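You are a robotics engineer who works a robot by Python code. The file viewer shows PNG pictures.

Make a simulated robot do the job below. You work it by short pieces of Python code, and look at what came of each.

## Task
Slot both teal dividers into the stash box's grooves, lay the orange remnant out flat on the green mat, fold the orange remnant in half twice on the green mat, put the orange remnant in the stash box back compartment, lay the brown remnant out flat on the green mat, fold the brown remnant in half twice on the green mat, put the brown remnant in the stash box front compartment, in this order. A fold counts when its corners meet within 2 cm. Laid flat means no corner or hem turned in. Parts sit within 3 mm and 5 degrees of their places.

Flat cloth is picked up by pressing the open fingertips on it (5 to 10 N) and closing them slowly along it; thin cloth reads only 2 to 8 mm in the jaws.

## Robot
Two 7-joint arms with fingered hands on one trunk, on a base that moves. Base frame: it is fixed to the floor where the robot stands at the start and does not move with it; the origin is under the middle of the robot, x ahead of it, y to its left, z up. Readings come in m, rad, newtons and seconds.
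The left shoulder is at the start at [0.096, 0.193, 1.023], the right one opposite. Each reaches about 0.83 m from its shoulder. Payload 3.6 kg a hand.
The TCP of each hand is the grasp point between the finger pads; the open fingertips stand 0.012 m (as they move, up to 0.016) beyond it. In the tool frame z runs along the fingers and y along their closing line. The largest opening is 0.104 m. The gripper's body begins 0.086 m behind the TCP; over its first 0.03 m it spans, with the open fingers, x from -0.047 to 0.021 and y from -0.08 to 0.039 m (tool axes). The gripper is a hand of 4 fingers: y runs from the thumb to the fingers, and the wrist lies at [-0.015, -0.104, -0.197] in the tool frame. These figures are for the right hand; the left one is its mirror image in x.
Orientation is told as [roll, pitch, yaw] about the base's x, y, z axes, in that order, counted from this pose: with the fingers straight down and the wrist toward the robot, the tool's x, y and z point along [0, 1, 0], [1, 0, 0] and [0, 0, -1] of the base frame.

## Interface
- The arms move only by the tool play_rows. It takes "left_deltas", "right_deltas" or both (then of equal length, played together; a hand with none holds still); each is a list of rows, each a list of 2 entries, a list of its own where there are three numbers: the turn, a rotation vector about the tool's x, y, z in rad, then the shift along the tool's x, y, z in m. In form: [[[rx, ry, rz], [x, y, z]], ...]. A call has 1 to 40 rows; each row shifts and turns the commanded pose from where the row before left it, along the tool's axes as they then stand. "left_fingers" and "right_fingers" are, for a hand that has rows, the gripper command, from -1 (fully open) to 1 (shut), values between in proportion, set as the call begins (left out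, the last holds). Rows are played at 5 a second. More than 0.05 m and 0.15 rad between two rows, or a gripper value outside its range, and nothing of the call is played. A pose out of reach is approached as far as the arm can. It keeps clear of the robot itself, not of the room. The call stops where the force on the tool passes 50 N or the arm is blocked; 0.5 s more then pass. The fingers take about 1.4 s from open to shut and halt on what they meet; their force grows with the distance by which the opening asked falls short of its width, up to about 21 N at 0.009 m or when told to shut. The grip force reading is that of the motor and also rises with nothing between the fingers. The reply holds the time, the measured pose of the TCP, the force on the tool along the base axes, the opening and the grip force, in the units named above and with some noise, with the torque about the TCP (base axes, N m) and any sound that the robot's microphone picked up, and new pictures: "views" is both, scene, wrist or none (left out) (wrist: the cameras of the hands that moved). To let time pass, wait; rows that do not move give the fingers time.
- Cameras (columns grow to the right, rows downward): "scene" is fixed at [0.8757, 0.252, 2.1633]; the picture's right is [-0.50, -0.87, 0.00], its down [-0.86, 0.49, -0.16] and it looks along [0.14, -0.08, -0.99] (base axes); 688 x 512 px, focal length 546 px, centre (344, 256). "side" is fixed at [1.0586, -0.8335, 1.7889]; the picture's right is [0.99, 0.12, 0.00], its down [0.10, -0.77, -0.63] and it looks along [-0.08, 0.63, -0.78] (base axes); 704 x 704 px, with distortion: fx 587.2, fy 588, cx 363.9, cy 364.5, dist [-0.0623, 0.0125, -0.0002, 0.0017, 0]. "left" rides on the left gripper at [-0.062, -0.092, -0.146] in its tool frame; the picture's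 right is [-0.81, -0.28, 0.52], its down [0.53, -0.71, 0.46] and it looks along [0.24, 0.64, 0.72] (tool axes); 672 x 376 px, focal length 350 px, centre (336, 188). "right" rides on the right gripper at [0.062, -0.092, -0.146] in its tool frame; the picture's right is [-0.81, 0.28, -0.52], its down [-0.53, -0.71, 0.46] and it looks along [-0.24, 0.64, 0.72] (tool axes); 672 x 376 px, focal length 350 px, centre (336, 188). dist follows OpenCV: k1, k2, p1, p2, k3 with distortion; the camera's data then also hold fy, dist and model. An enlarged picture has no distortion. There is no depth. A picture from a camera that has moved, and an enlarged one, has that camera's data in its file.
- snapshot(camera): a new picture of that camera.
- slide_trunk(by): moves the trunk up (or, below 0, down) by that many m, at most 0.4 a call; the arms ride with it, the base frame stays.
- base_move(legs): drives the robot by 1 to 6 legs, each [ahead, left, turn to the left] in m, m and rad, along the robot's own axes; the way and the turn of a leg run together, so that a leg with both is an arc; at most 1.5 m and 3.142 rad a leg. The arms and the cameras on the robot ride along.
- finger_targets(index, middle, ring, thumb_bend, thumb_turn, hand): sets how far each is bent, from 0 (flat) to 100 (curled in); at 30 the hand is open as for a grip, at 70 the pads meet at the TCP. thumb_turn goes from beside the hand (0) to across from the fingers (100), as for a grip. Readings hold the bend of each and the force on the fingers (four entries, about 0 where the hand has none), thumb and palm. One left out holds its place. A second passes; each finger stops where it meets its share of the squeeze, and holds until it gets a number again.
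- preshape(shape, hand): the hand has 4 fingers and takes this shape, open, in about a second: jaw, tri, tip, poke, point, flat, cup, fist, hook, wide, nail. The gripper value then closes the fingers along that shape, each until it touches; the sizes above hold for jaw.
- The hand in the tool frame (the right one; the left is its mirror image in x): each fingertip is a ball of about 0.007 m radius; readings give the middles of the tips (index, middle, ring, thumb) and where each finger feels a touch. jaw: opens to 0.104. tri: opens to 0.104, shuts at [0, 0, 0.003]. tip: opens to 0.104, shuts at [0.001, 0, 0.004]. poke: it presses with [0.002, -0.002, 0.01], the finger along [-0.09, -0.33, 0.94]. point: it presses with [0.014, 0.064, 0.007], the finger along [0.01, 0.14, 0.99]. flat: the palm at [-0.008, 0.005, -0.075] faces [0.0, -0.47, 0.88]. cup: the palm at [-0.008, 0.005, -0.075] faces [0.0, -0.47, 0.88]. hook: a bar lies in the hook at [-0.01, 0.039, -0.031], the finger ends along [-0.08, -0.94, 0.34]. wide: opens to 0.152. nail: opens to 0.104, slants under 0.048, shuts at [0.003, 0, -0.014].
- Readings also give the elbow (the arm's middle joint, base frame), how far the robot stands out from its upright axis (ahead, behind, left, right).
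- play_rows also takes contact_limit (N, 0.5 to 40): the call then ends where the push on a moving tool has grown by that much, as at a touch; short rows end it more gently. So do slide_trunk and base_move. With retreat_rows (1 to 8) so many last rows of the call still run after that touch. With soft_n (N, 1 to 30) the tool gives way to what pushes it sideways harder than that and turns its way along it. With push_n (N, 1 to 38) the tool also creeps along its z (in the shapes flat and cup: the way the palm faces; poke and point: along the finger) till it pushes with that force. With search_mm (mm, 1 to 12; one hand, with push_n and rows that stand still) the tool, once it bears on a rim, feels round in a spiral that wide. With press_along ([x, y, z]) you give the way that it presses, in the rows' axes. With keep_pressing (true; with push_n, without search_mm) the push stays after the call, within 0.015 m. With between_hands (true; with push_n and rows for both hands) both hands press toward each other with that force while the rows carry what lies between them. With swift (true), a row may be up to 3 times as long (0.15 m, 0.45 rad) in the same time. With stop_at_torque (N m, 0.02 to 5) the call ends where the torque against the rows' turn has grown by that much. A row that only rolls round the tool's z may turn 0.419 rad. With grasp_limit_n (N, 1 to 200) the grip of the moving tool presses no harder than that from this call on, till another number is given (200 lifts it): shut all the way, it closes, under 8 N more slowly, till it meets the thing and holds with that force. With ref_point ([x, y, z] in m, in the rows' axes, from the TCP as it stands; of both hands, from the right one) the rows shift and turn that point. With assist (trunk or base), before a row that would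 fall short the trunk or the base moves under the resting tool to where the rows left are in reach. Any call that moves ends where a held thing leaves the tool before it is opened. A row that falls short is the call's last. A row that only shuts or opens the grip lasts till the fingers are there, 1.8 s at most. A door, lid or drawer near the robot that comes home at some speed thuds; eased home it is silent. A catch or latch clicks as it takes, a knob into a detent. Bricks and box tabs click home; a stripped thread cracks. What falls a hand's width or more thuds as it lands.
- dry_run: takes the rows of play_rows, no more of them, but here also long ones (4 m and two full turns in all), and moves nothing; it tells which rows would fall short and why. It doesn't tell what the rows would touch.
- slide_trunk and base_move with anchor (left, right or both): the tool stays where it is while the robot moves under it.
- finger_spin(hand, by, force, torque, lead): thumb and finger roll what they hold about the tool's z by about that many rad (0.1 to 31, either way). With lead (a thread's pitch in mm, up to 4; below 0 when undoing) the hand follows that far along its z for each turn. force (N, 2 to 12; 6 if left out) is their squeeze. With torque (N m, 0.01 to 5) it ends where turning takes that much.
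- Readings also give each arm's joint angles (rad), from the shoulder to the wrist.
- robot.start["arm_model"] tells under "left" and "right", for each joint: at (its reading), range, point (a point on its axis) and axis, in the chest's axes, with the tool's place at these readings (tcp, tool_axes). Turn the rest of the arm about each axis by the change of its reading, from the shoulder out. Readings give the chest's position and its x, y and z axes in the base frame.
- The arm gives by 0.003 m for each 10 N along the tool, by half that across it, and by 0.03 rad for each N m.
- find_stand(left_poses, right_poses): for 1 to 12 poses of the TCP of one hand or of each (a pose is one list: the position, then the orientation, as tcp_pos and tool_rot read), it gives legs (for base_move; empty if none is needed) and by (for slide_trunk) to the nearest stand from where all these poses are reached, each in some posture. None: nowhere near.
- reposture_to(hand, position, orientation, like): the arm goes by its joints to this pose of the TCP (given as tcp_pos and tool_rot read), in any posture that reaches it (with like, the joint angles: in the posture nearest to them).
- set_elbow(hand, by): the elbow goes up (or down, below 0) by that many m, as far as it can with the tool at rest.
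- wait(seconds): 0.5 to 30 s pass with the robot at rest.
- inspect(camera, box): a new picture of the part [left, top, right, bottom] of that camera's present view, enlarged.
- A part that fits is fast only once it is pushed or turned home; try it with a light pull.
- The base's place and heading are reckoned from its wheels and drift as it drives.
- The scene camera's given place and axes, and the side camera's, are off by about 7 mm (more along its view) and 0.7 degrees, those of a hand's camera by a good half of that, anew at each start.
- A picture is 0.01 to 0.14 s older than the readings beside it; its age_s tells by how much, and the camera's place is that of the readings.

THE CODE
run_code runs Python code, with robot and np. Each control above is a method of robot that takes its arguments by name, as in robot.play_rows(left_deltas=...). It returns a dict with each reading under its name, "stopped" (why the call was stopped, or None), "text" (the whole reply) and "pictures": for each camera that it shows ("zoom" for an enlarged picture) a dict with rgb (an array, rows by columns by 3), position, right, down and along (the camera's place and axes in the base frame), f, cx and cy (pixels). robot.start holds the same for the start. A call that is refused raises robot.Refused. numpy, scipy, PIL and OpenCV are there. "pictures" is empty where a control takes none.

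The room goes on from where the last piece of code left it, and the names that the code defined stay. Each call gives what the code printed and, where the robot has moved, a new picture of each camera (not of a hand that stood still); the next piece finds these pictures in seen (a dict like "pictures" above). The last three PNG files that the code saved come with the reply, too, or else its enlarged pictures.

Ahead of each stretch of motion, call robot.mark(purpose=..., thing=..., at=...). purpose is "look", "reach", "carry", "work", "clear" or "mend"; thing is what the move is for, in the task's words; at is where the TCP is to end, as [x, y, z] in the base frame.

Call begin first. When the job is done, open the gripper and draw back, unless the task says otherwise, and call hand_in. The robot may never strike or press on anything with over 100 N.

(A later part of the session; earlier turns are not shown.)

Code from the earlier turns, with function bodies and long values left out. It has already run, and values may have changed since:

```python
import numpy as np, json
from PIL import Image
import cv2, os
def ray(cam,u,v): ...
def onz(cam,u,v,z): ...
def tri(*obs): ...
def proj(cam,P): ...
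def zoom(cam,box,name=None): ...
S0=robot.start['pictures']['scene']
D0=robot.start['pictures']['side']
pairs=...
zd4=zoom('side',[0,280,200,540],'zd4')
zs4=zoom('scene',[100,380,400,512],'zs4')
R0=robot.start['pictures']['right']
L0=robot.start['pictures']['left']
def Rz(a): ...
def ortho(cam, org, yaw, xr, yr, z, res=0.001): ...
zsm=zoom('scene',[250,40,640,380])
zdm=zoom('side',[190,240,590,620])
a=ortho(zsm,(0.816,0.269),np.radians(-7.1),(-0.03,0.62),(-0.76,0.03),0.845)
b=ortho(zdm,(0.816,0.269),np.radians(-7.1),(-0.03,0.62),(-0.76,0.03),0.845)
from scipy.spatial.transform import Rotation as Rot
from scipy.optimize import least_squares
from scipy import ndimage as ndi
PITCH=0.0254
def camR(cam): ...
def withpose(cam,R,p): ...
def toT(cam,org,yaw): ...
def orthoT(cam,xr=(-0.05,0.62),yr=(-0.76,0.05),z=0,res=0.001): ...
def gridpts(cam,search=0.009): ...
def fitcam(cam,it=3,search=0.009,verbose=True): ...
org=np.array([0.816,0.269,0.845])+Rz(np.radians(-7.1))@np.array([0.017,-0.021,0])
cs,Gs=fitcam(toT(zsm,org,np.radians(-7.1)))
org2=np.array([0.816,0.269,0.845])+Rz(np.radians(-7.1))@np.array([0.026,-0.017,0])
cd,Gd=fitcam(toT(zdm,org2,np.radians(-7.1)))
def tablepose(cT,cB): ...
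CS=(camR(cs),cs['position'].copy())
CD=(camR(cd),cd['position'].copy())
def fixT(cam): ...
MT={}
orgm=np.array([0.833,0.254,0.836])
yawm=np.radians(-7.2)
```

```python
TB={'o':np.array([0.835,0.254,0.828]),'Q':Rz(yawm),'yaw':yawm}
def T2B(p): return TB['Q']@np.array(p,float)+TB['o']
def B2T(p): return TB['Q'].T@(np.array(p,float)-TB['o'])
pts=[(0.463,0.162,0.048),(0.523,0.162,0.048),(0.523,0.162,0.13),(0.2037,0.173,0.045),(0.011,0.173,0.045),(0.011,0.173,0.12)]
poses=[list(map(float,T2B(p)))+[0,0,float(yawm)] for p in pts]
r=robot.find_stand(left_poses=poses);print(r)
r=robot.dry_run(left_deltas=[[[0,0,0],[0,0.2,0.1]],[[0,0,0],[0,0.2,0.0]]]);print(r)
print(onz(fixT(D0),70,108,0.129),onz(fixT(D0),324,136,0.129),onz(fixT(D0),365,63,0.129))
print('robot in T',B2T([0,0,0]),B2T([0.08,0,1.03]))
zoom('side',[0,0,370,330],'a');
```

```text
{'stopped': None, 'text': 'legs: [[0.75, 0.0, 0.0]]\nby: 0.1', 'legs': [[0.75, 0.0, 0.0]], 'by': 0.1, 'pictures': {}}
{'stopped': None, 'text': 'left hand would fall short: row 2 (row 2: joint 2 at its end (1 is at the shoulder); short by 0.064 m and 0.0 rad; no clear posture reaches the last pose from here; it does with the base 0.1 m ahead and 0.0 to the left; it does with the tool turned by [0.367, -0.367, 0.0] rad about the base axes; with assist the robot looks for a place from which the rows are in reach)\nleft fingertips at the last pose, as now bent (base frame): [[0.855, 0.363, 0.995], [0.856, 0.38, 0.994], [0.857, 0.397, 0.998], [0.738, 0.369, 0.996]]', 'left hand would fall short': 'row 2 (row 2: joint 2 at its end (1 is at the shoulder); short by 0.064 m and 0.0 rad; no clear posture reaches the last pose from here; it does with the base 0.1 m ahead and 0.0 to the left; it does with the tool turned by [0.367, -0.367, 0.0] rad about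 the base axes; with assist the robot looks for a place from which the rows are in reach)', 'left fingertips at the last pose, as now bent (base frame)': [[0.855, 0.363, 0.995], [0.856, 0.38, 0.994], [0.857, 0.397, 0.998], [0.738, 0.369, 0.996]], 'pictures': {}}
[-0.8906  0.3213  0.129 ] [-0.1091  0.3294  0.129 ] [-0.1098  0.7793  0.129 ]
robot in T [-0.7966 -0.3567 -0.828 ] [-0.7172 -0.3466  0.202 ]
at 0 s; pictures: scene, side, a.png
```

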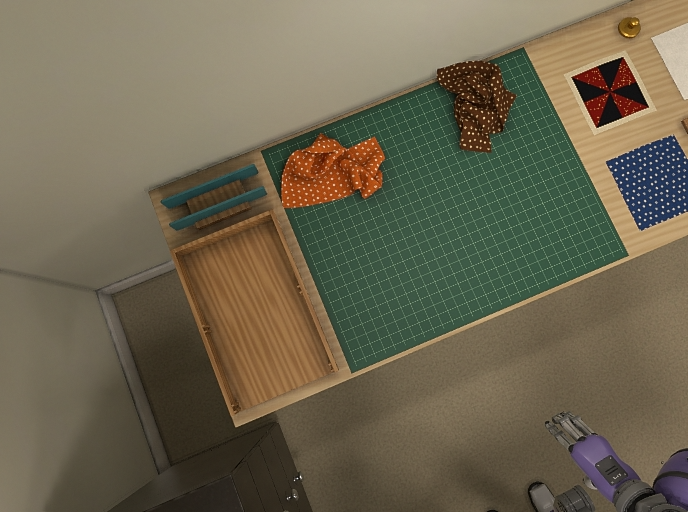

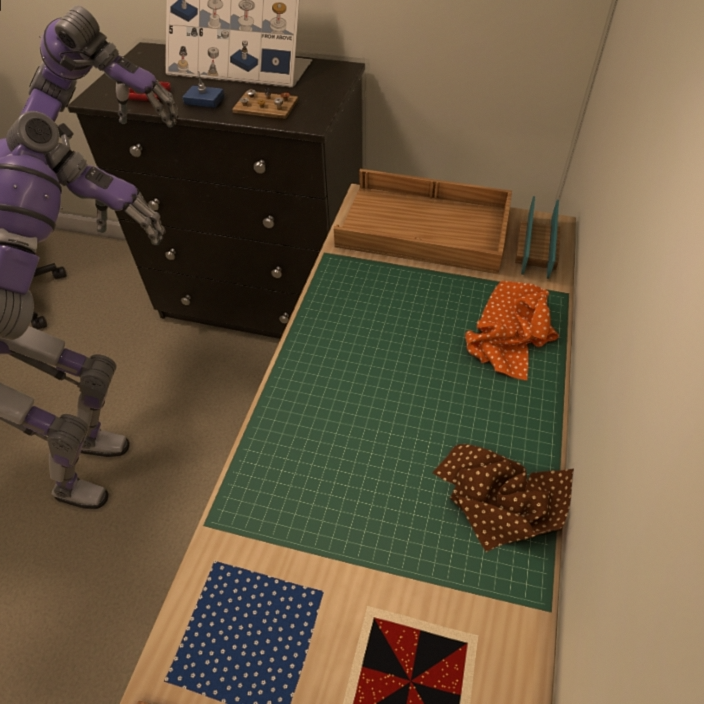

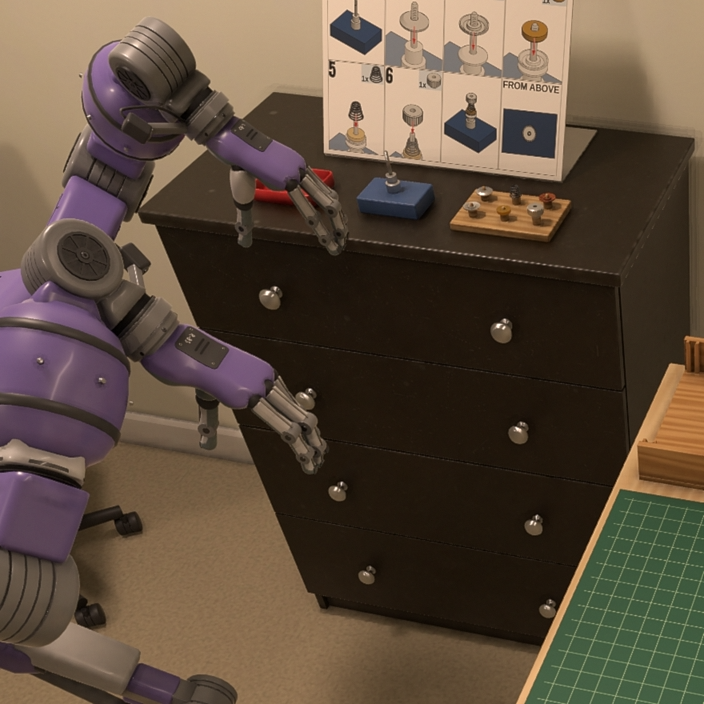

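```python
AM=robot.start['arm_model']
R_DOWN=np.array([[0,1,0],[1,0,0],[0,0,-1.]]).T  # columns: tool axes in base
def rpy2R(rpy): return Rot.from_euler('xyz',rpy).as_matrix()@R_DOWN
def R2rpy(R): return Rot.from_matrix(R@R_DOWN.T).as_euler('xyz')
def fk(hand,q):
    m=AM[hand];R=np.eye(3);t=np.zeros(3);pts=[];axs=[]
    for i in range(7):
        a=np.array(m['axis'][i]);a=a/np.linalg.norm(a);p=np.array(m['point'][i])
        pts.append(R@p+t);axs.append(R@a)
        Ri=Rot.from_rotvec(a*(q[i]-m['at'][i])).as_matrix()
        t=R@(p-Ri@p)+t;R=R@Ri
    return R@np.array(m['tcp'])+t,R@np.array(m['tool_axes']).T,np.array(pts),np.array(axs)
def ik(hand,p,R,chestp,chestR,q0,iters=150,marg=0.03):
    pc=chestR.T@(p-chestp);Rc=chestR.T@R
    lo,hi=np.array(AM[hand]['range']).T;lo=lo+marg;hi=hi-marg
    q=np.clip(np.array(q0,float),lo,hi)
    for k in range(iters):
        t,Rt,pts,axs=fk(hand,q)
        e=np.r_[pc-t,0.3*Rot.from_matrix(Rc@Rt.T).as_rotvec()]
        if np.linalg.norm(e)<2e-4:break
        J=np.vstack([np.cross(axs,t-pts).T,0.3*axs.T])
        free=np.ones(7,bool)
        for _ in range(3):
            Jf=J*free;dq=Jf.T@np.linalg.solve(Jf@Jf.T+1e-3*np.eye(6),e)
            bad=((q<=lo+1e-6)&(dq<0))|((q>=hi-1e-6)&(dq>0))
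            if not bad.any():break
            free&=~bad
        q=np.clip(q+dq*min(1,0.2/max(np.abs(dq).max(),1e-9)),lo,hi)
    t,Rt,pts,axs=fk(hand,q)
    return q,np.linalg.norm(e),chestR@pts[3]+chestp
st=robot.start
cR=np.array(st['chest axes']).T;cp=np.array(st['chest position'])
for h in('left','right'):
    t,R,pts,_=fk(h,st[h+'_joint angles']);print(cR@t+cp,R2rpy(cR@R),cR@pts[3]+cp)
def Ry(a): c,s=np.cos(a),np.sin(a); return np.array([[c,0,s],[0,1,0],[-s,0,c]])
for pitch,cx,cz in[(0.64,0.08,1.036),(0.45,0.06,1.14)]:
  for bx,by in[(-0.2,-0.17),(-0.17,-0.17),(-0.2,-0.1)]:
    q=st['left_joint angles'];print('pitch',pitch,bx,by)
    for p in [(0.463,0.162,0.13),(0.523,0.162,0.048),(0.523,0.162,0.13),(0.2037,0.173,0.045),(0.011,0.173,0.12),(0.011,0.173,0.045)]:
        q,e,el=ik('left',np.array(p),rpy2R([0,0,0]),np.array([bx+cx,by,cz-0.828]),Ry(pitch),q)
        print('  ',p,q.round(2),round(e,4),el.round(2))
```

```text
[0.398  0.3683 1.0989] [-0.0006  0.0012 -0.0005] [0.1022 0.4936 1.1093]
[ 0.5068 -0.011   1.0902] [-0.0013  0.0014 -0.0004] [ 0.3826 -0.267   1.1289]
pitch 0.64 -0.2 -0.17
   (0.463, 0.162, 0.13) [-0.14  2.35  0.67  1.35  1.92 -0.84  0.37] 0.0001 [0.07 0.23 0.35]
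   (0.523, 0.162, 0.048) [-0.46  2.47  0.75  1.06  1.99 -0.71  0.26] 0.0002 [0.13 0.2  0.29]
   (0.523, 0.162, 0.13) [-0.36  2.51  0.81  0.95  2.06 -0.9   0.17] 0.0001 [0.13 0.19 0.32]
   (0.2037, 0.173, 0.045) [ 0.5   1.1   0.63  2.42  1.2  -1.68  0.53] 0.0001 [-0.1   0.31  0.07]
   (0.011, 0.173, 0.12) [-0.08  0.97  1.92  2.48  2.   -1.98  0.4 ] 0.0382 [-0.21  0.29  0.09]
   (0.011, 0.173, 0.045) [-0.02  0.66  1.65  2.48  1.76 -1.9   0.06] 0.0637 [-0.25  0.24  0.02]
pitch 0.64 -0.17 -0.17
   (0.463, 0.162, 0.13) [-0.04  2.28  0.62  1.51  1.84 -0.84  0.46] 0.0001 [0.08 0.25 0.35]
   (0.523, 0.162, 0.048) [-0.35  2.39  0.68  1.27  1.89 -0.67  0.39] 0.0001 [0.14 0.22 0.31]
   (0.523, 0.162, 0.13) [-0.25  2.42  0.75  1.17  1.98 -0.86  0.28] 0.0002 [0.13 0.21 0.33]
   (0.2037, 0.173, 0.045) [ 0.46  1.01  0.76  2.48  1.24 -1.78  0.48] 0.0051 [-0.08  0.3   0.05]
   (0.011, 0.173, 0.12) [-0.19  0.85  2.1   2.48  2.1  -1.98  0.31] 0.0382 [-0.22  0.27  0.08]
   (0.011, 0.173, 0.045) [-0.04  0.55  1.8   2.48  1.85 -1.96 -0.04] 0.0637 [-0.24  0.21  0.01]
pitch 0.64 -0.2 -0.1
   (0.463, 0.162, 0.13) [-0.13  2.46  0.69  1.45  1.85 -0.82  0.6 ] 0.0 [0.09 0.28 0.36]
   (0.523, 0.162, 0.048) [-0.46  2.54  0.82  1.18  1.8  -0.74  0.53] 0.0002 [0.14 0.25 0.3 ]
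   (0.523, 0.162, 0.13) [-0.41  2.54  1.    1.08  1.81 -0.96  0.43] 0.0001 [0.14 0.25 0.32]
   (0.2037, 0.173, 0.045) [ 0.17  1.56  0.71  2.48  1.27 -1.34  0.93] 0.017 [-0.08  0.4   0.2 ]
   (0.011, 0.173, 0.12) [-0.08  1.21  1.97  2.48  2.16 -1.98  0.7 ] 0.0845 [-0.17  0.39  0.14]
   (0.011, 0.173, 0.045) [-0.07  0.78  1.63  2.48  1.87 -1.86  0.22] 0.119 [-0.24  0.33  0.04]
pitch 0.45 -0.2 -0.17
   (0.463, 0.162, 0.13) [-0.53  2.37  0.62  1.35  1.82 -0.6   0.47] 0.0002 [0.09 0.23 0.41]
   (0.523, 0.162, 0.048) [-0.92  2.53  0.81  0.91  2.   -0.56  0.21] 0.0001 [0.14 0.18 0.34]
   (0.523, 0.162, 0.13) [-0.77  2.51  0.82  0.93  2.01 -0.71  0.19] 0.0001 [0.13 0.19 0.38]
   (0.2037, 0.173, 0.045) [ 0.55  1.91 -0.56  2.36  0.78 -0.62  1.21] 0.0001 [-0.11  0.32  0.4 ]
   (0.011, 0.173, 0.12) [ 1.82  2.54 -1.46  2.48 -1.26  0.84  2.97] 0.0658 [-0.36  0.22  0.35]
   (0.011, 0.173, 0.045) [ 1.96  2.54 -1.91  2.48 -1.63  0.67  2.97] 0.058 [-0.36  0.22  0.31]
pitch 0.45 -0.17 -0.17
   (0.463, 0.162, 0.13) [-0.43  2.31  0.55  1.51  1.71 -0.59  0.59] 0.0001 [0.09 0.24 0.42]
   (0.523, 0.162, 0.048) [-0.8   2.45  0.69  1.14  1.85 -0.48  0.41] 0.0001 [0.15 0.21 0.36]
   (0.523, 0.162, 0.13) [-0.65  2.43  0.73  1.16  1.91 -0.65  0.34] 0.0002 [0.14 0.21 0.4 ]
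   (0.2037, 0.173, 0.045) [ 0.66  2.   -0.74  2.45  0.65 -0.57  1.33] 0.0001 [-0.09  0.32  0.42]
   (0.011, 0.173, 0.12) [ 1.94  2.54 -1.48  2.48 -1.29  0.99  2.97] 0.0755 [-0.33  0.22  0.33]
   (0.011, 0.173, 0.045) [ 1.78  2.54 -1.92  2.48 -1.63  0.5   2.97] 0.0633 [-0.33  0.22  0.35]
pitch 0.45 -0.2 -0.1
   (0.463, 0.162, 0.13) [-0.52  2.49  0.62  1.45  1.69 -0.6   0.75] 0.0001 [0.1  0.27 0.43]
   (0.523, 0.162, 0.048) [-1.    2.54  1.08  1.04  1.54 -0.68  0.56] 0.0002 [0.15 0.25 0.32]
   (0.523, 0.162, 0.13) [-0.86  2.52  1.12  1.06  1.61 -0.83  0.5 ] 0.0002 [0.14 0.25 0.36]
   (0.2037, 0.173, 0.045) [-0.65  1.61  0.82  2.48  0.76 -1.07  1.17] 0.0014 [-0.08  0.4   0.3 ]
   (0.011, 0.173, 0.12) [-0.5   0.73  1.45  2.48  1.7  -1.53  0.09] 0.1205 [-0.29  0.32  0.18]
   (0.011, 0.173, 0.045) [-0.49  0.37  1.04  2.48  1.36 -1.28 -0.25] 0.1096 [-0.34  0.23  0.13]
at 0 s; pictures: none, as the robot has not moved
```

```python
robot.mark(purpose='reach',thing='teal divider',at=[float(v) for v in T2B((0.463,0.162,0.048))])
r=robot.slide_trunk(by=0.1);print(r['text'])
```

```text
t: 1.8
left_tcp_pos: [0.3982, 0.3697, 1.197]
left_tool_rot: [0.002, 0.003, 0.0]
left_force: [-0.1, -0.2, -0.6]
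left_moment: [-0.01, 0.0, -0.01]
left_opening: 0.1035
left_gripper_force: 0.0
left_shape: jaw
left_bend: [30.0, 30.0, 30.0, 30.0, 97.0]
left_finger forces: [0.1, 0.0, 0.1, 0.0, 0.1, 0.0]
left_fingertips: [[-0.0058, 0.0584, 0.0023], [0.011, 0.0584, 0.0037], [0.0279, 0.0601, -0.0001], [-0.0001, -0.0593, 0.0022]]
left_joint angles: [0.815, 1.902, 0.463, 1.888, 1.881, -1.532, 0.447]
left_elbow: [0.0755, 0.4819, 1.2349]
right_tcp_pos: [0.5075, -0.0102, 1.1892]
right_tool_rot: [0.0, 0.003, 0.002]
right_force: [-0.6, -0.1, 0.9]
right_moment: [0.01, -0.01, 0.0]
right_opening: 0.1036
right_gripper_force: 0.1
right_shape: jaw
right_bend: [30.0, 30.0, 30.0, 30.0, 97.0]
right_finger forces: [0.0, 0.0, 0.1, 0.1, 0.0, 0.0]
right_fingertips: [[0.0051, 0.0584, 0.0026], [-0.0112, 0.0583, 0.0039], [-0.0279, 0.0589, -0.0007], [-0.0003, -0.0589, 0.0015]]
right_joint angles: [2.417, 0.295, -1.025, 1.635, 1.232, -2.007, 1.173]
right_elbow: [0.3689, -0.2594, 1.2206]
trunk travel left (down, up): [-0.35, 0.186]
robot x, y, heading: [0.0032, 0.0039, -0.005]
stands out: [0.583, 0.273, 0.556, 0.331]
chest position: [0.0631, -0.0001, 1.127]
chest axes: [[0.8509, -0.0001, -0.5253], [0.0, 1.0, -0.0001], [0.5253, 0.0001, 0.8509]]
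at 2 s; pictures: scene, right, left, side
```

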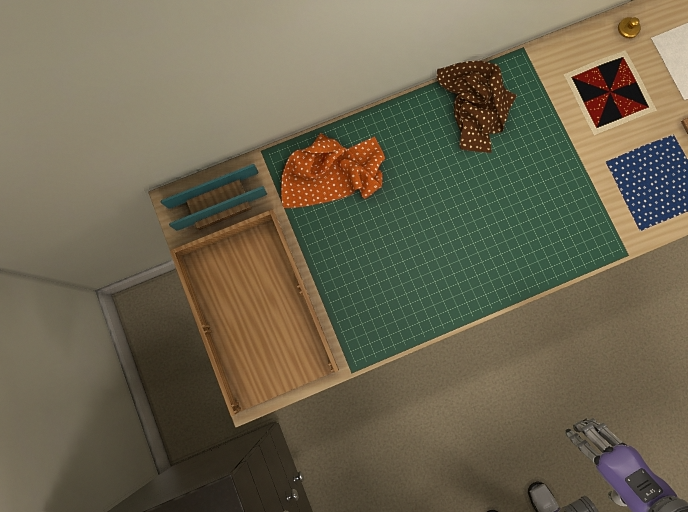

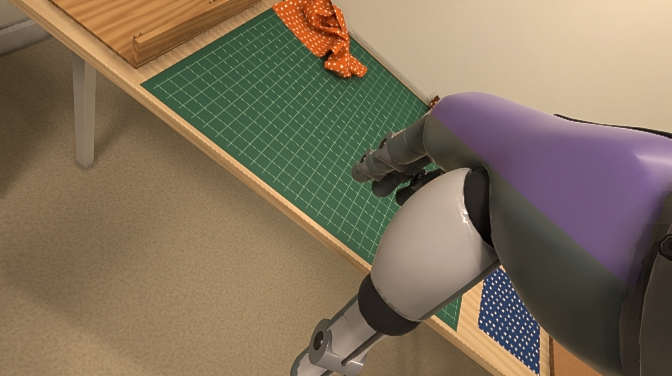

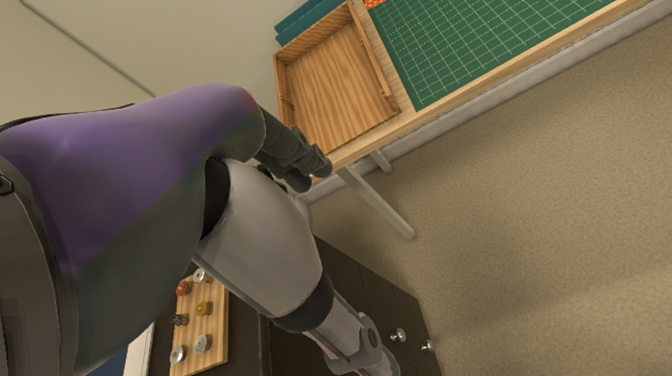

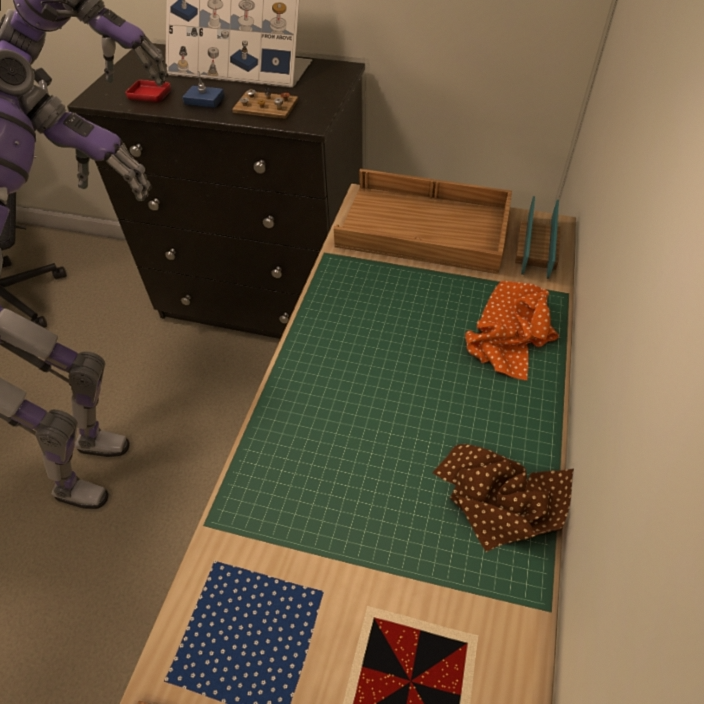

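```python
last=r
def wrist_of(hand,p,R): return p+R@np.array([0.015 if hand=='left' else -0.015,-0.104,-0.197])
def bestik(hand,p,R,cp,cR,seeds):
    best=None
    for s in seeds:
        q,e,el=ik(hand,p,R,cp,cR,s,iters=80,marg=0.08)
        if best is None or e<best[1]-1e-4: best=(q,e,el)
        if e<3e-4:break
    return best
cR0=np.array(last['chest axes']).T
for hd in (0,0.2):
 for bx,by in[(-0.17,-0.21),(-0.15,-0.27),(-0.13,-0.30),(-0.25,-0.29)]:
    q=np.array(last['left_joint angles']);print('hd',hd,bx,by)
    cp=np.array([bx,by,0])+Rz(hd)@np.array([0.06,0,1.127-0.828]);cR=Rz(hd)@cR0
    for p in [(0.463,0.162,0.13),(0.523,0.162,0.048),(0.523,0.162,0.11),(0.2037,0.173,0.045),(0.1,0.173,0.12),(0.011,0.173,0.12),(0.011,0.173,0.045)]:
        q,e,el=bestik('left',np.array(p),rpy2R([0,0,0]),cp,cR,[q,[0.8,1.9,0.46,1.9,1.9,-1.5,0.45],[0,1,1,2,1.5,-1.5,0.5]])
        print('  ',p,q.round(2),round(e,4),el.round(2))
```

```text
hd 0 -0.17 -0.21
   (0.463, 0.162, 0.13) [-0.31  2.25  0.56  1.42  1.84 -0.63  0.38] 0.0002 [0.08 0.22 0.4 ]
   (0.523, 0.162, 0.048) [-0.71  2.4   0.73  1.05  2.   -0.54  0.18] 0.0001 [0.15 0.18 0.34]
   (0.523, 0.162, 0.11) [-0.59  2.39  0.74  1.06  2.02 -0.66  0.16] 0.0001 [0.14 0.18 0.37]
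   (0.2037, 0.173, 0.045) [ 0.89  2.06 -0.86  2.35  0.88 -0.43  1.07] 0.0002 [-0.12  0.27  0.42]
   (0.1, 0.173, 0.12) [ 0.18  0.75  1.21  2.43  1.39 -1.91  0.1 ] 0.0307 [-0.16  0.21  0.09]
   (0.011, 0.173, 0.12) [-0.08  0.54  1.64  2.43  1.67 -1.93 -0.13] 0.0456 [-0.24  0.17  0.09]
   (0.011, 0.173, 0.045) [-0.03  0.26  1.45  2.43  1.41 -1.83 -0.42] 0.0427 [-0.25  0.09  0.04]
hd 0 -0.15 -0.27
   (0.463, 0.162, 0.13) [-0.28  2.13  0.54  1.37  1.92 -0.66  0.16] 0.0002 [0.08 0.18 0.39]
   (0.523, 0.162, 0.048) [-0.71  2.3   0.74  1.    2.13 -0.56 -0.06] 0.0001 [0.15 0.14 0.33]
   (0.523, 0.162, 0.11) [-0.58  2.29  0.73  1.01  2.12 -0.68 -0.04] 0.0001 [0.14 0.14 0.36]
   (0.2037, 0.173, 0.045) [-0.07  0.87  0.92  2.22  1.16 -1.37  0.05] 0.0 [-0.17  0.18  0.13]
   (0.1, 0.173, 0.12) [-0.18  0.71  1.44  2.39  1.47 -1.68 -0.04] 0.0001 [-0.22  0.15  0.12]
   (0.011, 0.173, 0.12) [-0.21  0.47  1.72  2.42  1.64 -1.82 -0.25] 0.0 [-0.26  0.09  0.1 ]
   (0.011, 0.173, 0.045) [-0.15  0.27  1.51  2.41  1.43 -1.73 -0.47] 0.0 [-0.26  0.03  0.06]
hd 0 -0.13 -0.3
   (0.463, 0.162, 0.13) [-0.22  2.05  0.5   1.37  1.94 -0.69  0.07] 0.0001 [0.07 0.16 0.38]
   (0.523, 0.162, 0.048) [-0.68  2.22  0.71  1.02  2.18 -0.56 -0.15] 0.0002 [0.15 0.13 0.34]
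   (0.523, 0.162, 0.11) [-0.54  2.22  0.69  1.03  2.15 -0.68 -0.12] 0.0001 [0.14 0.13 0.36]
   (0.2037, 0.173, 0.045) [-0.09  0.81  1.02  2.16  1.21 -1.4  -0.09] 0.0 [-0.16  0.14  0.12]
   (0.1, 0.173, 0.12) [-0.19  0.68  1.51  2.29  1.5  -1.7  -0.17] 0.0 [-0.2   0.11  0.12]
   (0.011, 0.173, 0.12) [-0.24  0.47  1.76  2.3   1.65 -1.84 -0.37] 0.0 [-0.24  0.06  0.11]
   (0.011, 0.173, 0.045) [-0.16  0.29  1.57  2.29  1.46 -1.75 -0.57] 0.0 [-0.24  0.01  0.07]
hd 0 -0.25 -0.29
   (0.463, 0.162, 0.13) [-0.84  2.49  1.08  0.42  2.18 -0.93 -0.35] 0.0003 [0.09 0.07 0.32]
   (0.523, 0.162, 0.048) [-1.07  2.49  1.43  0.45  1.86 -0.75 -0.27] 0.0471 [0.09 0.07 0.27]
   (0.523, 0.162, 0.11) [-1.    2.49  1.57  0.44  1.71 -0.88 -0.25] 0.0452 [0.09 0.07 0.29]
   (0.2037, 0.173, 0.045) [-0.99  1.44  1.4   1.9   1.35 -0.8   0.27] 0.0 [-0.19  0.22  0.28]
   (0.1, 0.173, 0.12) [-0.9   1.09  1.6   2.17  1.52 -1.07  0.13] 0.0 [-0.29  0.19  0.28]
   (0.011, 0.173, 0.12) [-0.87  0.78  1.64  2.31  1.65 -1.12 -0.07] 0.0001 [-0.37  0.14  0.26]
   (0.011, 0.173, 0.045) [-0.86  0.75  1.35  2.3   1.47 -0.92 -0.1 ] 0.0 [-0.38  0.14  0.25]
hd 0.2 -0.17 -0.21
   (0.463, 0.162, 0.13) [-0.61  2.49  0.94  1.22  1.82 -0.73  0.32] 0.0002 [0.08 0.21 0.38]
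   (0.523, 0.162, 0.048) [-1.07  2.49  1.51  1.06  1.4  -0.78  0.29] 0.033 [0.09 0.21 0.27]
   (0.523, 0.162, 0.11) [-1.    2.49  1.57  1.06  1.42 -0.91  0.26] 0.0312 [0.09 0.21 0.29]
   (0.2037, 0.173, 0.045) [-1.06  1.59  1.44  2.27  1.06 -0.9   0.69] 0.0 [-0.16  0.31  0.28]
   (0.1, 0.173, 0.12) [-0.92  1.23  1.64  2.43  1.5  -1.1   0.35] 0.0236 [-0.27  0.28  0.28]
   (0.011, 0.173, 0.12) [-0.87  0.86  1.65  2.43  1.79 -1.15 -0.08] 0.0513 [-0.36  0.21  0.26]
   (0.011, 0.173, 0.045) [-0.89  0.82  1.28  2.43  1.54 -0.88 -0.16] 0.0488 [-0.37  0.2   0.26]
hd 0.2 -0.15 -0.27
   (0.463, 0.162, 0.13) [-0.53  2.43  0.76  1.18  2.07 -0.66  0.07] 0.0 [0.08 0.16 0.39]
   (0.523, 0.162, 0.048) [-1.07  2.49  1.51  0.87  1.58 -0.8   0.03] 0.0154 [0.11 0.15 0.27]
   (0.523, 0.162, 0.11) [-0.99  2.49  1.57  0.87  1.56 -0.93  0.02] 0.0139 [0.11 0.15 0.3 ]
   (0.2037, 0.173, 0.045) [-1.04  1.45  1.43  2.16  1.25 -0.82  0.39] 0.0002 [-0.18  0.24  0.28]
   (0.1, 0.173, 0.12) [-0.94  1.07  1.64  2.38  1.56 -1.05  0.13] 0.0 [-0.29  0.19  0.28]
   (0.011, 0.173, 0.12) [-0.9   0.73  1.66  2.43  1.77 -1.11 -0.2 ] 0.006 [-0.37  0.12  0.27]
   (0.011, 0.173, 0.045) [-0.89  0.7   1.34  2.43  1.55 -0.92 -0.25] 0.0039 [-0.37  0.11  0.25]
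hd 0.2 -0.13 -0.3
   (0.463, 0.162, 0.13) [-0.5   2.36  0.74  1.2   2.09 -0.67 -0.01] 0.0002 [0.08 0.15 0.39]
   (0.523, 0.162, 0.048) [-1.07  2.49  1.51  0.76  1.69 -0.83 -0.13] 0.0022 [0.13 0.12 0.27]
   (0.523, 0.162, 0.11) [-0.98  2.49  1.56  0.76  1.65 -0.96 -0.12] 0.0009 [0.13 0.12 0.3 ]
   (0.2037, 0.173, 0.045) [-1.02  1.37  1.41  2.12  1.36 -0.8   0.21] 0.0001 [-0.19  0.2   0.28]
   (0.1, 0.173, 0.12) [-0.93  1.    1.63  2.3   1.65 -1.06 -0.04] 0.0 [-0.29  0.15  0.28]
   (0.011, 0.173, 0.12) [-0.89  0.68  1.66  2.35  1.82 -1.14 -0.33] 0.0001 [-0.35  0.07  0.26]
   (0.011, 0.173, 0.045) [-0.86  0.66  1.36  2.34  1.64 -0.97 -0.4 ] 0.0 [-0.36  0.07  0.25]
hd 0.2 -0.25 -0.29
   (0.463, 0.162, 0.13) [-0.97  2.49  1.57  0.83  1.58 -0.88 -0.02] 0.0496 [0.01 0.13 0.3 ]
   (0.523, 0.162, 0.048) [-1.07  2.49  1.48  0.85  1.58 -0.64  0.04] 0.1027 [0.01 0.13 0.27]
   (0.523, 0.162, 0.11) [-0.98  2.49  1.48  0.84  1.6  -0.73  0.03] 0.1004 [0.01 0.13 0.3 ]
   (0.2037, 0.173, 0.045) [-0.93  1.77  1.33  1.81  1.35 -0.79  0.33] 0.0001 [-0.18  0.23  0.29]
   (0.1, 0.173, 0.12) [-0.77  1.42  1.45  2.12  1.46 -1.06  0.23] 0.0 [-0.29  0.22  0.28]
   (0.011, 0.173, 0.12) [-0.74  1.11  1.5   2.3   1.55 -1.14  0.08] 0.0001 [-0.38  0.18  0.26]
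   (0.011, 0.173, 0.045) [-0.81  1.09  1.26  2.29  1.37 -0.9   0.07] 0.0 [-0.38  0.18  0.25]
at 2 s; pictures: none, as the robot has not moved
```

```python
def leg_to(tx,ty,th,cur):
    x,y,h=cur;d=Rz(-h)[:2,:2]@np.array([tx-x,ty-y]);a=th-h
    V=np.eye(2) if abs(a)<1e-6 else np.array([[np.sin(a),-(1-np.cos(a))],[1-np.cos(a),np.sin(a)]])/a
    v=np.linalg.solve(V,d);return [float(v[0]),float(v[1]),float(a)]
tg=T2B((-0.145,-0.285,0));leg=leg_to(tg[0],tg[1],yawm,last['robot x, y, heading']);print(leg)
last=robot.base_move(legs=[leg]);print(last['text'])
```

```text
[0.6521728286994335, 0.028149249798230313, -0.12066370614359173]
t: 5.8
left_tcp_pos: [1.0889, 0.3072, 1.1982]
left_tool_rot: [0.0, 0.002, -0.122]
left_force: [0.7, 0.3, 0.2]
left_moment: [0.0, -0.01, -0.01]
left_opening: 0.1035
left_gripper_force: 0.1
left_shape: jaw
left_bend: [30.0, 30.0, 30.0, 30.0, 97.0]
left_finger forces: [0.0, 0.0, 0.0, 0.0, 0.1, 0.0]
left_fingertips: [[-0.0058, 0.0584, 0.0023], [0.011, 0.0584, 0.0037], [0.0279, 0.0601, -0.0001], [-0.0001, -0.0593, 0.0022]]
left_joint angles: [0.815, 1.904, 0.463, 1.888, 1.881, -1.532, 0.447]
left_elbow: [0.7804, 0.4613, 1.2338]
right_tcp_pos: [1.1522, -0.0822, 1.1895]
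right_tool_rot: [-0.001, 0.002, -0.121]
right_force: [0.6, 0.0, 0.4]
right_moment: [-0.02, 0.02, -0.02]
right_opening: 0.1036
right_gripper_force: 0.1
right_shape: jaw
right_bend: [30.0, 30.0, 30.0, 30.0, 97.0]
right_finger forces: [0.0, 0.0, 0.0, 0.0, 0.0, 0.1]
right_fingertips: [[0.0051, 0.0584, 0.0026], [-0.0112, 0.0583, 0.0039], [-0.0279, 0.0589, -0.0007], [-0.0003, -0.0589, 0.0015]]
right_joint angles: [2.417, 0.295, -1.025, 1.637, 1.232, -2.007, 1.173]
right_elbow: [0.9816, -0.3115, 1.2162]
trunk travel left (down, up): [-0.349, 0.187]
robot x, y, heading: [0.6477, -0.0108, -0.116]
stands out: [0.583, 0.273, 0.556, 0.331]
chest position: [0.7114, -0.0168, 1.1273]
chest axes: [[0.8448, -0.1019, -0.5254], [0.1196, 0.9928, -0.0002], [0.5216, -0.0627, 0.8509]]
at 6 s; pictures: scene, right, left, side
```

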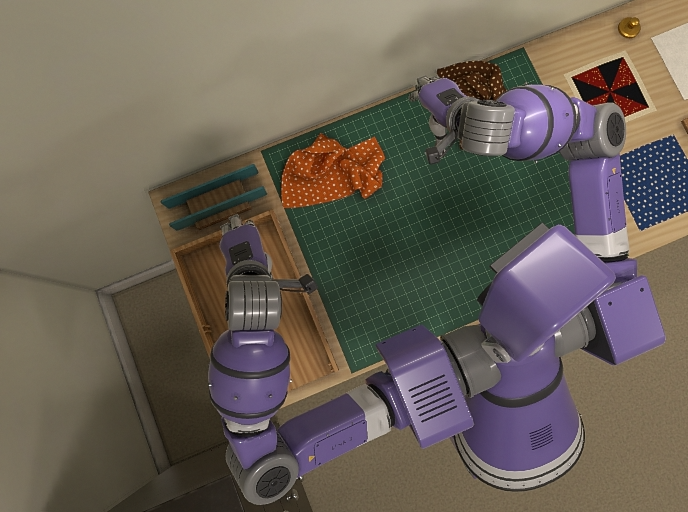

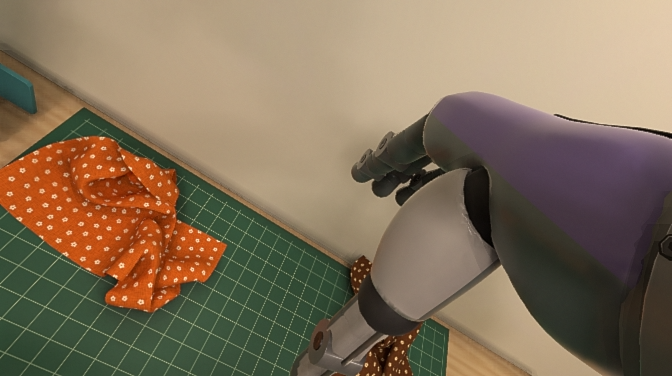

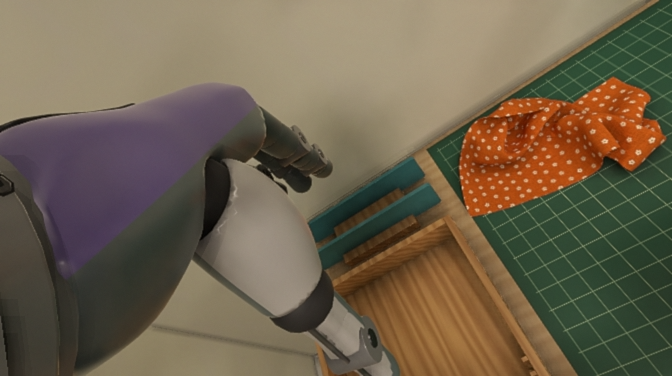

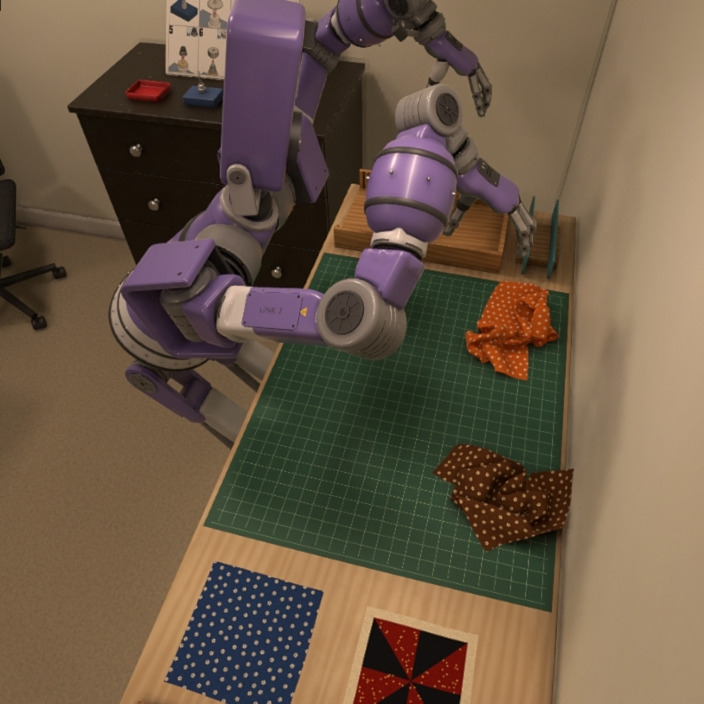

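```python
def pnp_init(cam,pts):
    P=np.array([p for p,_ in pts],float);U=np.array([u for _,u in pts],float)
    R0_,p0=camR(cam),np.array(cam['position'])
    mk=lambda x:withpose(cam,Rot.from_rotvec(x[:3]).as_matrix()@R0_,p0+x[3:])
    s=least_squares(lambda x:np.r_[(proj(mk(x),P)-U).ravel(),x[:3]/0.007,x[3:]/0.03],np.zeros(6))
    print(s.fun.round(1));return mk(s.x)
def cT(cam): return toT(cam,TB['o'],TB['yaw'])
rl=robot.snapshot(camera='left');rr=robot.snapshot(camera='right')
print(rl.keys())
cl=rl['pictures']['left'];cr=rr['pictures']['right']
Image.fromarray(np.concatenate([orthoT(cT(cl),yr=(-0.45,0.35)),orthoT(cT(cr))],1)).save('a.png')
```

```text
dict_keys(['stopped', 'text', 'taken', 'pictures'])
at 6 s; pictures: a.png
```

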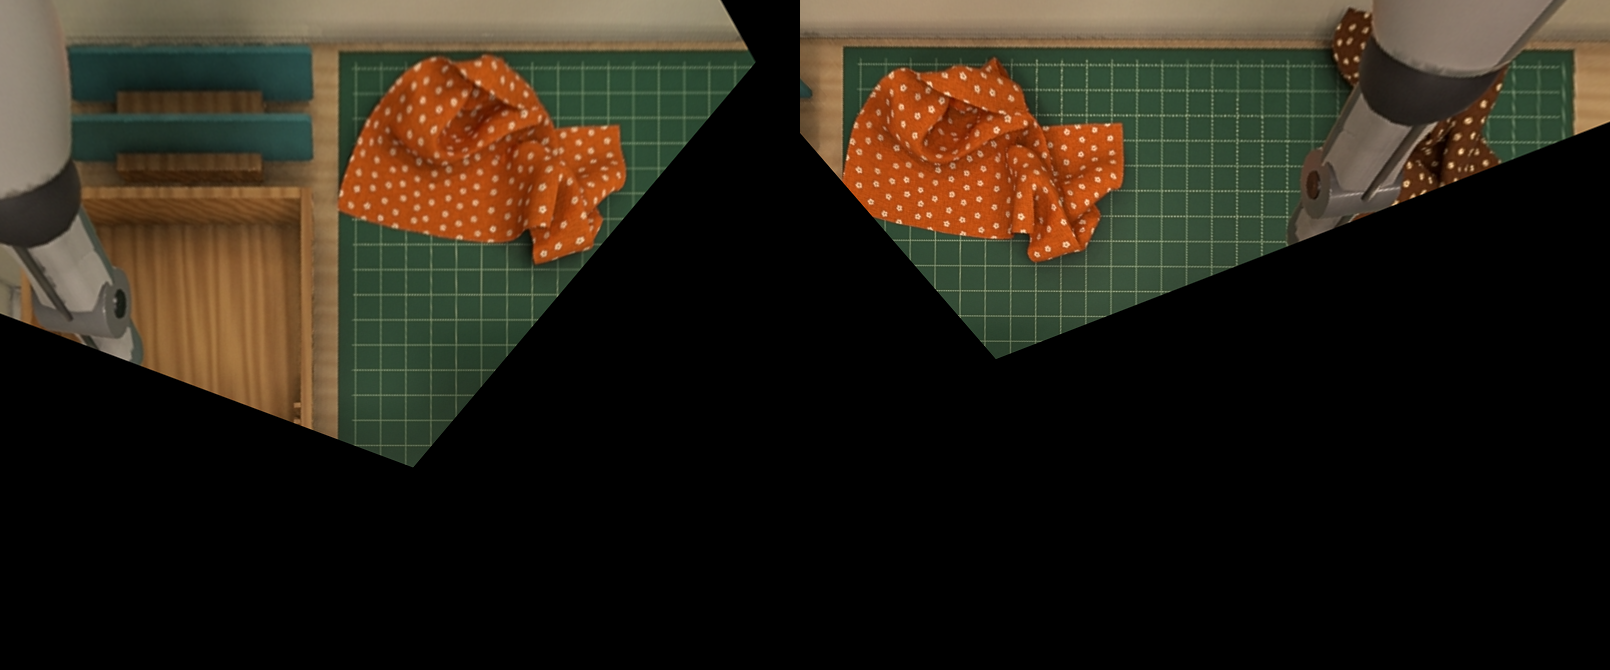

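```python
VIEWS=[]
def addview(hand,cam,rd,stand,off=(0,0,0)):
    c0=cT(cam);c0['position']=c0['position']+np.array(off)
    c,G=fitcam(c0,search=0.011)
    o,e=tablepose(c,cam);print(hand,'table',o,e)
    VIEWS.append(dict(hand=hand,cam=cam,camT=c,G=G,stand=stand,p=np.array(rd[hand+'_tcp_pos']),rpy=np.array(rd[hand+'_tool_rot'])))
    return c
clT=addview('left',cl,last,1,(0.005,0.005,0));crT=addview('right',cr,last,1,(0.003,0.008,0))
def tips(rd,h):
    R=rpy2R(rd[h+'_tool_rot']);return np.array(rd[h+'_fingertips'])@R.T+np.array(rd[h+'_tcp_pos'])
def tipsT(rd,h): return np.array([B2T(p) for p in tips(rd,h)])
from PIL import ImageDraw
def overlay(cam,P,name,color=(255,0,0),rad=3,sc=1,lines=None):
    im=Image.fromarray(cam['rgb']).convert('RGB')
    if sc!=1: im=im.resize((im.width*sc,im.height*sc),Image.BICUBIC)
    d=ImageDraw.Draw(im)
    if len(P):
        for u,v in proj(cam,P)*sc: d.ellipse([u-rad,v-rad,u+rad,v+rad],outline=color)
    for L in (lines or []):
        uv=proj(cam,L)*sc;d.line([tuple(x) for x in uv],fill=color,width=1)
    if name: im.save(name+'.png')
    return im
def zoomT(camname,P,half):
    c=fixT(S0 if camname=='scene' else D0);u,v=proj(c,P)[0]
    W,H=(688,512) if camname=='scene' else (704,704)
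    hv=half*H/W
    u=np.clip(u,half,W-half);v=np.clip(v,hv,H-hv)
    return fixT(robot.inspect(camera=camname,box=[int(u-half),int(v-hv),int(u+half),int(v+hv)])['pictures']['zoom'])
tl=tipsT(last,'left');tr=tipsT(last,'right');print(tl,tr)
za=zoomT('side',tl.mean(0),58);overlay(za,tl,'a')
zb=zoomT('side',tr.mean(0),58);overlay(zb,tr,'b')
zc=zoomT('scene',tr.mean(0),58);overlay(zc,tr,'c')
```

```text
n 64 rms px 0.03284670155293693
left table [0.8319 0.2494 0.8221] [-0.4234  0.0059 -7.3065]
n 83 rms px 0.06428207810306104
right table [0.8349 0.2483 0.8227] [ 0.0605 -0.0293 -7.4195]
[[0.3036 0.079  0.3678]
 [0.3036 0.0958 0.3664]
 [0.3052 0.1127 0.3702]
 [0.1859 0.0843 0.3681]] [[ 0.4152 -0.2884  0.3588]
 [ 0.4152 -0.3047  0.3575]
 [ 0.4159 -0.3214  0.3621]
 [ 0.2979 -0.2944  0.3601]]
at 6 s; pictures: a.png, b.png, c.png
```

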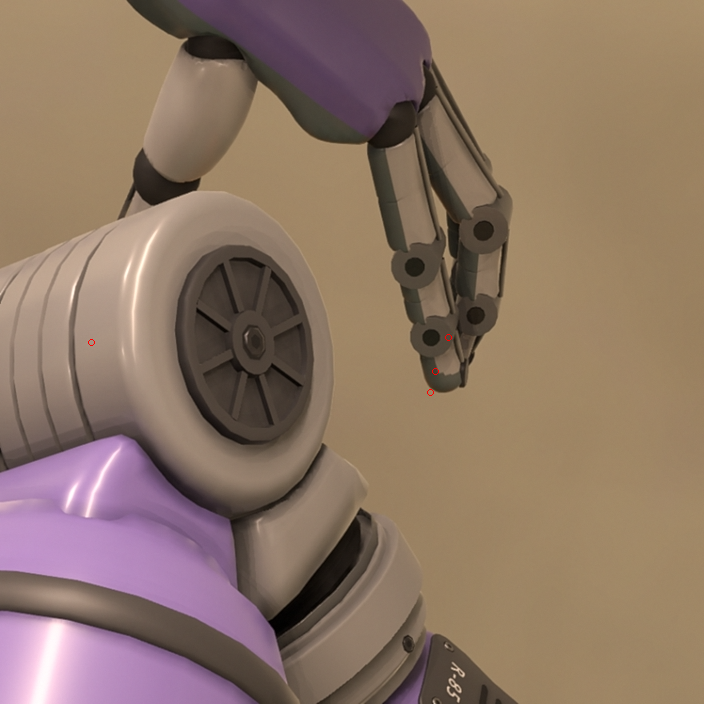

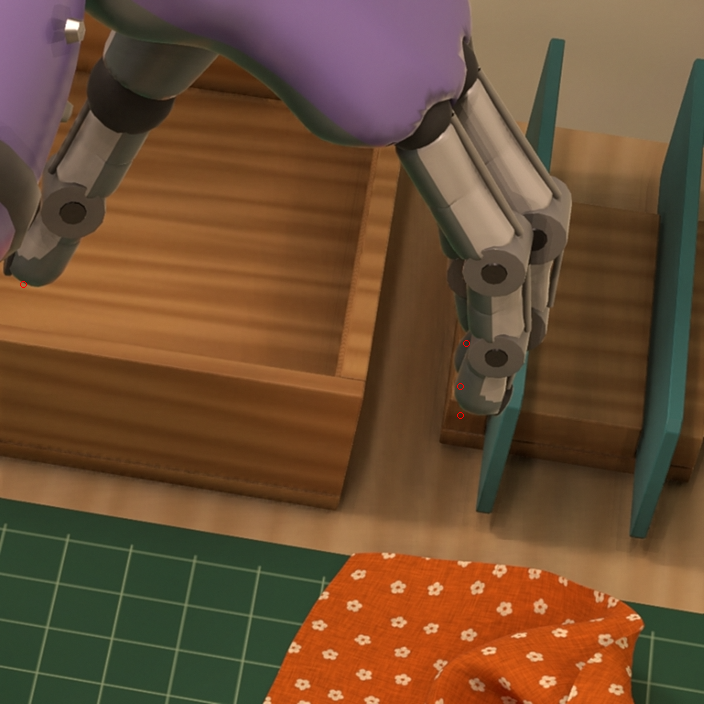

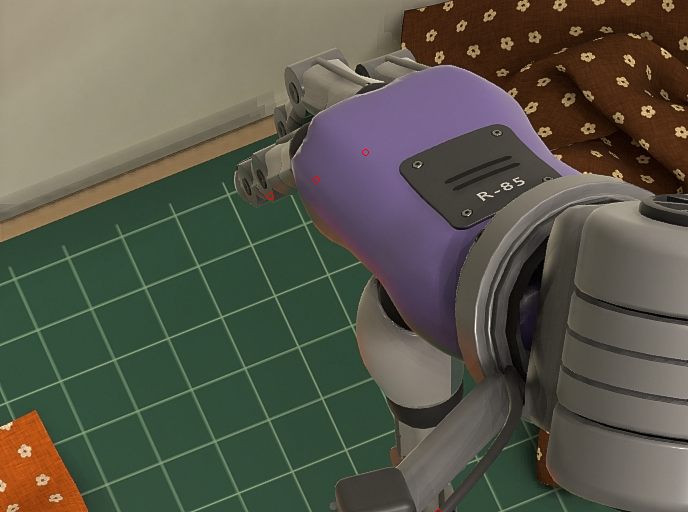

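```python
TB=dict(o=np.array([0.833,0.249,0.8224]),yaw=np.radians(-7.36),s=1.0);TB['Q']=Rz(TB['yaw'])
def T2B(p): return TB['Q']@(TB['s']*np.array(p,float))+TB['o']
def B2T(p): return TB['Q'].T@(np.array(p,float)-TB['o'])/TB['s']
def cT(cam):
    return withpose(cam,TB['Q'].T@camR(cam),B2T(cam['position']))
def RT(yaw=0,pitch=0,roll=0):
    # orientation in table frame: fingers down; yaw about z; pitch>0 fingers point toward the wrist side's opposite (forward); roll about closing line
    return Rz(yaw)@R_DOWN@Rot.from_rotvec([-pitch,0,0]).as_matrix()@Rot.from_rotvec([0,roll,0]).as_matrix()
def poseT(h,rd=None):
    rd=rd or last
    return B2T(rd[h+'_tcp_pos']),TB['Q'].T@rpy2R(rd[h+'_tool_rot'])
from scipy.spatial.transform import Slerp
def densepath(wps,blend=0.03):
    # wps: list of (p,R); returns dense samples and a length measure; corners rounded
    P=[];Q=[];
    for (p0,R0_),(p1,R1_) in zip(wps[:-1],wps[1:]):
        rv=Rot.from_matrix(R0_.T@R1_).as_rotvec();L=max(np.linalg.norm(p1-p0),np.linalg.norm(rv)/3,1e-4)
        n=max(1,int(np.ceil(L/0.001)))
        for k in range(n):
            P.append(p0+(p1-p0)*k/n);Q.append(R0_@Rot.from_rotvec(rv*k/n).as_matrix())
    P.append(wps[-1][0]);Q.append(wps[-1][1]);P=np.array(P);Q=np.array(Q)
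    if blend>0 and len(wps)>2:
        w=int(blend/0.001);P2=P.copy();Q2=Q.copy()
        for i in range(len(P)):
            k=min(w,i,len(P)-1-i)
            if k>0:
                P2[i]=P[i-k:i+k+1].mean(0);U,_,V=np.linalg.svd(Q[i-k:i+k+1].mean(0));Q2[i]=U@V
        P,Q=P2,Q2
    return P,Q
def ease(n,r=0.3):
    t=(np.arange(n)+0.5)/n;v=np.minimum(1,np.minimum(t,1-t)/r+0.15) if r>0 else np.ones(n)
    return np.r_[0,np.cumsum(v)]/v.sum()
def sample(P,Q,u):
    out=[]
    for x in u*(len(P)-1):
        i=min(int(x),len(P)-2);a=x-i
        out.append((P[i]*(1-a)+P[i+1]*a,Q[i]@Rot.from_rotvec(a*Rot.from_matrix(Q[i].T@Q[i+1]).as_rotvec()).as_matrix()))
    return out
def rows_of(ps):
    return [[Rot.from_matrix(R0_.T@R1_).as_rotvec().tolist(),(R0_.T@(p1-p0)*TB['s']).tolist()] for (p0,R0_),(p1,R1_) in zip(ps[:-1],ps[1:])]
def plan(left=None,right=None,step=0.04,blend=0.03,r=0.25,n=None,hold=0,start=None):
    D={}
    for h,w in(('left',left),('right',right)):
        if w is None: continue
        cur=(start or {}).get(h) or poseT(h);W=[cur]
        for x in w:
            if isinstance(x,tuple) and len(x)==2: W.append((np.array(x[0],float),x[1]))
            else: W.append((np.array(x,float),W[-1][1]))
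        D[h]=densepath(W,blend)
    if n is None:
        n=1
        while True:
            u=ease(n,r if n>2 else 0)
            if max(np.diff(u).max()*(len(P)-1)*0.001 for P,Q in D.values())<=step: break
            n+=1
    u=ease(n,r if n>2 else 0)
    return {h+'_deltas':rows_of(sample(P,Q,u))+[[[0,0,0],[0,0,0]]]*hold for h,(P,Q) in D.items()}
def status(rd=None,hands=('left','right')):
    rd=rd or last
    if rd.get('stopped'): print('STOPPED:',rd['stopped'])
    for h in hands:
        p,R=poseT(h,rd)
        print(h,'T',p,'rpy',R2rpy(R).round(3),'F',(TB['Q'].T@np.array(rd[h+'_force'])).round(1),'M',rd[h+'_moment'],'open',rd[h+'_opening'],'grip',rd[h+'_gripper_force'],'ff',rd[h+'_finger forces'],'elbow',B2T(rd[h+'_elbow']).round(2),'q',np.round(rd[h+'_joint angles'],2))
    known=('t:','left_','right_','trunk travel','robot x','stands out','chest ')
    for l in rd['text'].split('\n'):
        if not l.startswith(known) or 'touch' in l: print('  >',l)
def play(rows,**kw):
    global last
    last=robot.play_rows(**rows,**kw);status(hands=[h for h in('left','right') if h+'_deltas' in rows]);return last
def dry(rows):
    d=robot.dry_run(**rows);print(len(list(rows.values())[0]),'rows:',d['text']);return d
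def mark(purpose,thing,pT): robot.mark(purpose=purpose,thing=thing,at=[round(float(v),4) for v in T2B(pT)])
def g_of(op): return float(np.clip(1-2*op/0.104,-1,1))
print(RT(0,0.3,0)[:,2], RT(0,0,0.3)[:,2])
rows=plan(left=[((0.40,0.150,0.18),RT())],right=[((0.22,-0.56,0.17),RT(0.5))])
d=dry(rows)
print(T2B((0.40,0.15,0.18)),T2B((0.22,-0.56,0.17))+TB['Q']@RT(0.5)@np.array(last['right_fingertips'][3]))
```

```text
[ 0.2955  0.     -0.9553] [ 0.      0.2955 -0.9553]
12 rows: every row is in reach
left fingertips at the last pose, as now bent (base frame): [[1.305, 0.335, 0.999], [1.308, 0.351, 0.998], [1.311, 0.368, 1.002], [1.19, 0.355, 1.0]]
right fingertips at the last pose, as now bent (base frame): [[1.031, -0.307, 0.989], [1.038, -0.322, 0.988], [1.044, -0.338, 0.992], [0.924, -0.355, 0.99]]
[1.2489 0.3465 1.0024] [ 0.9247 -0.3562  0.9909]
at 6 s; pictures: scene, side
```

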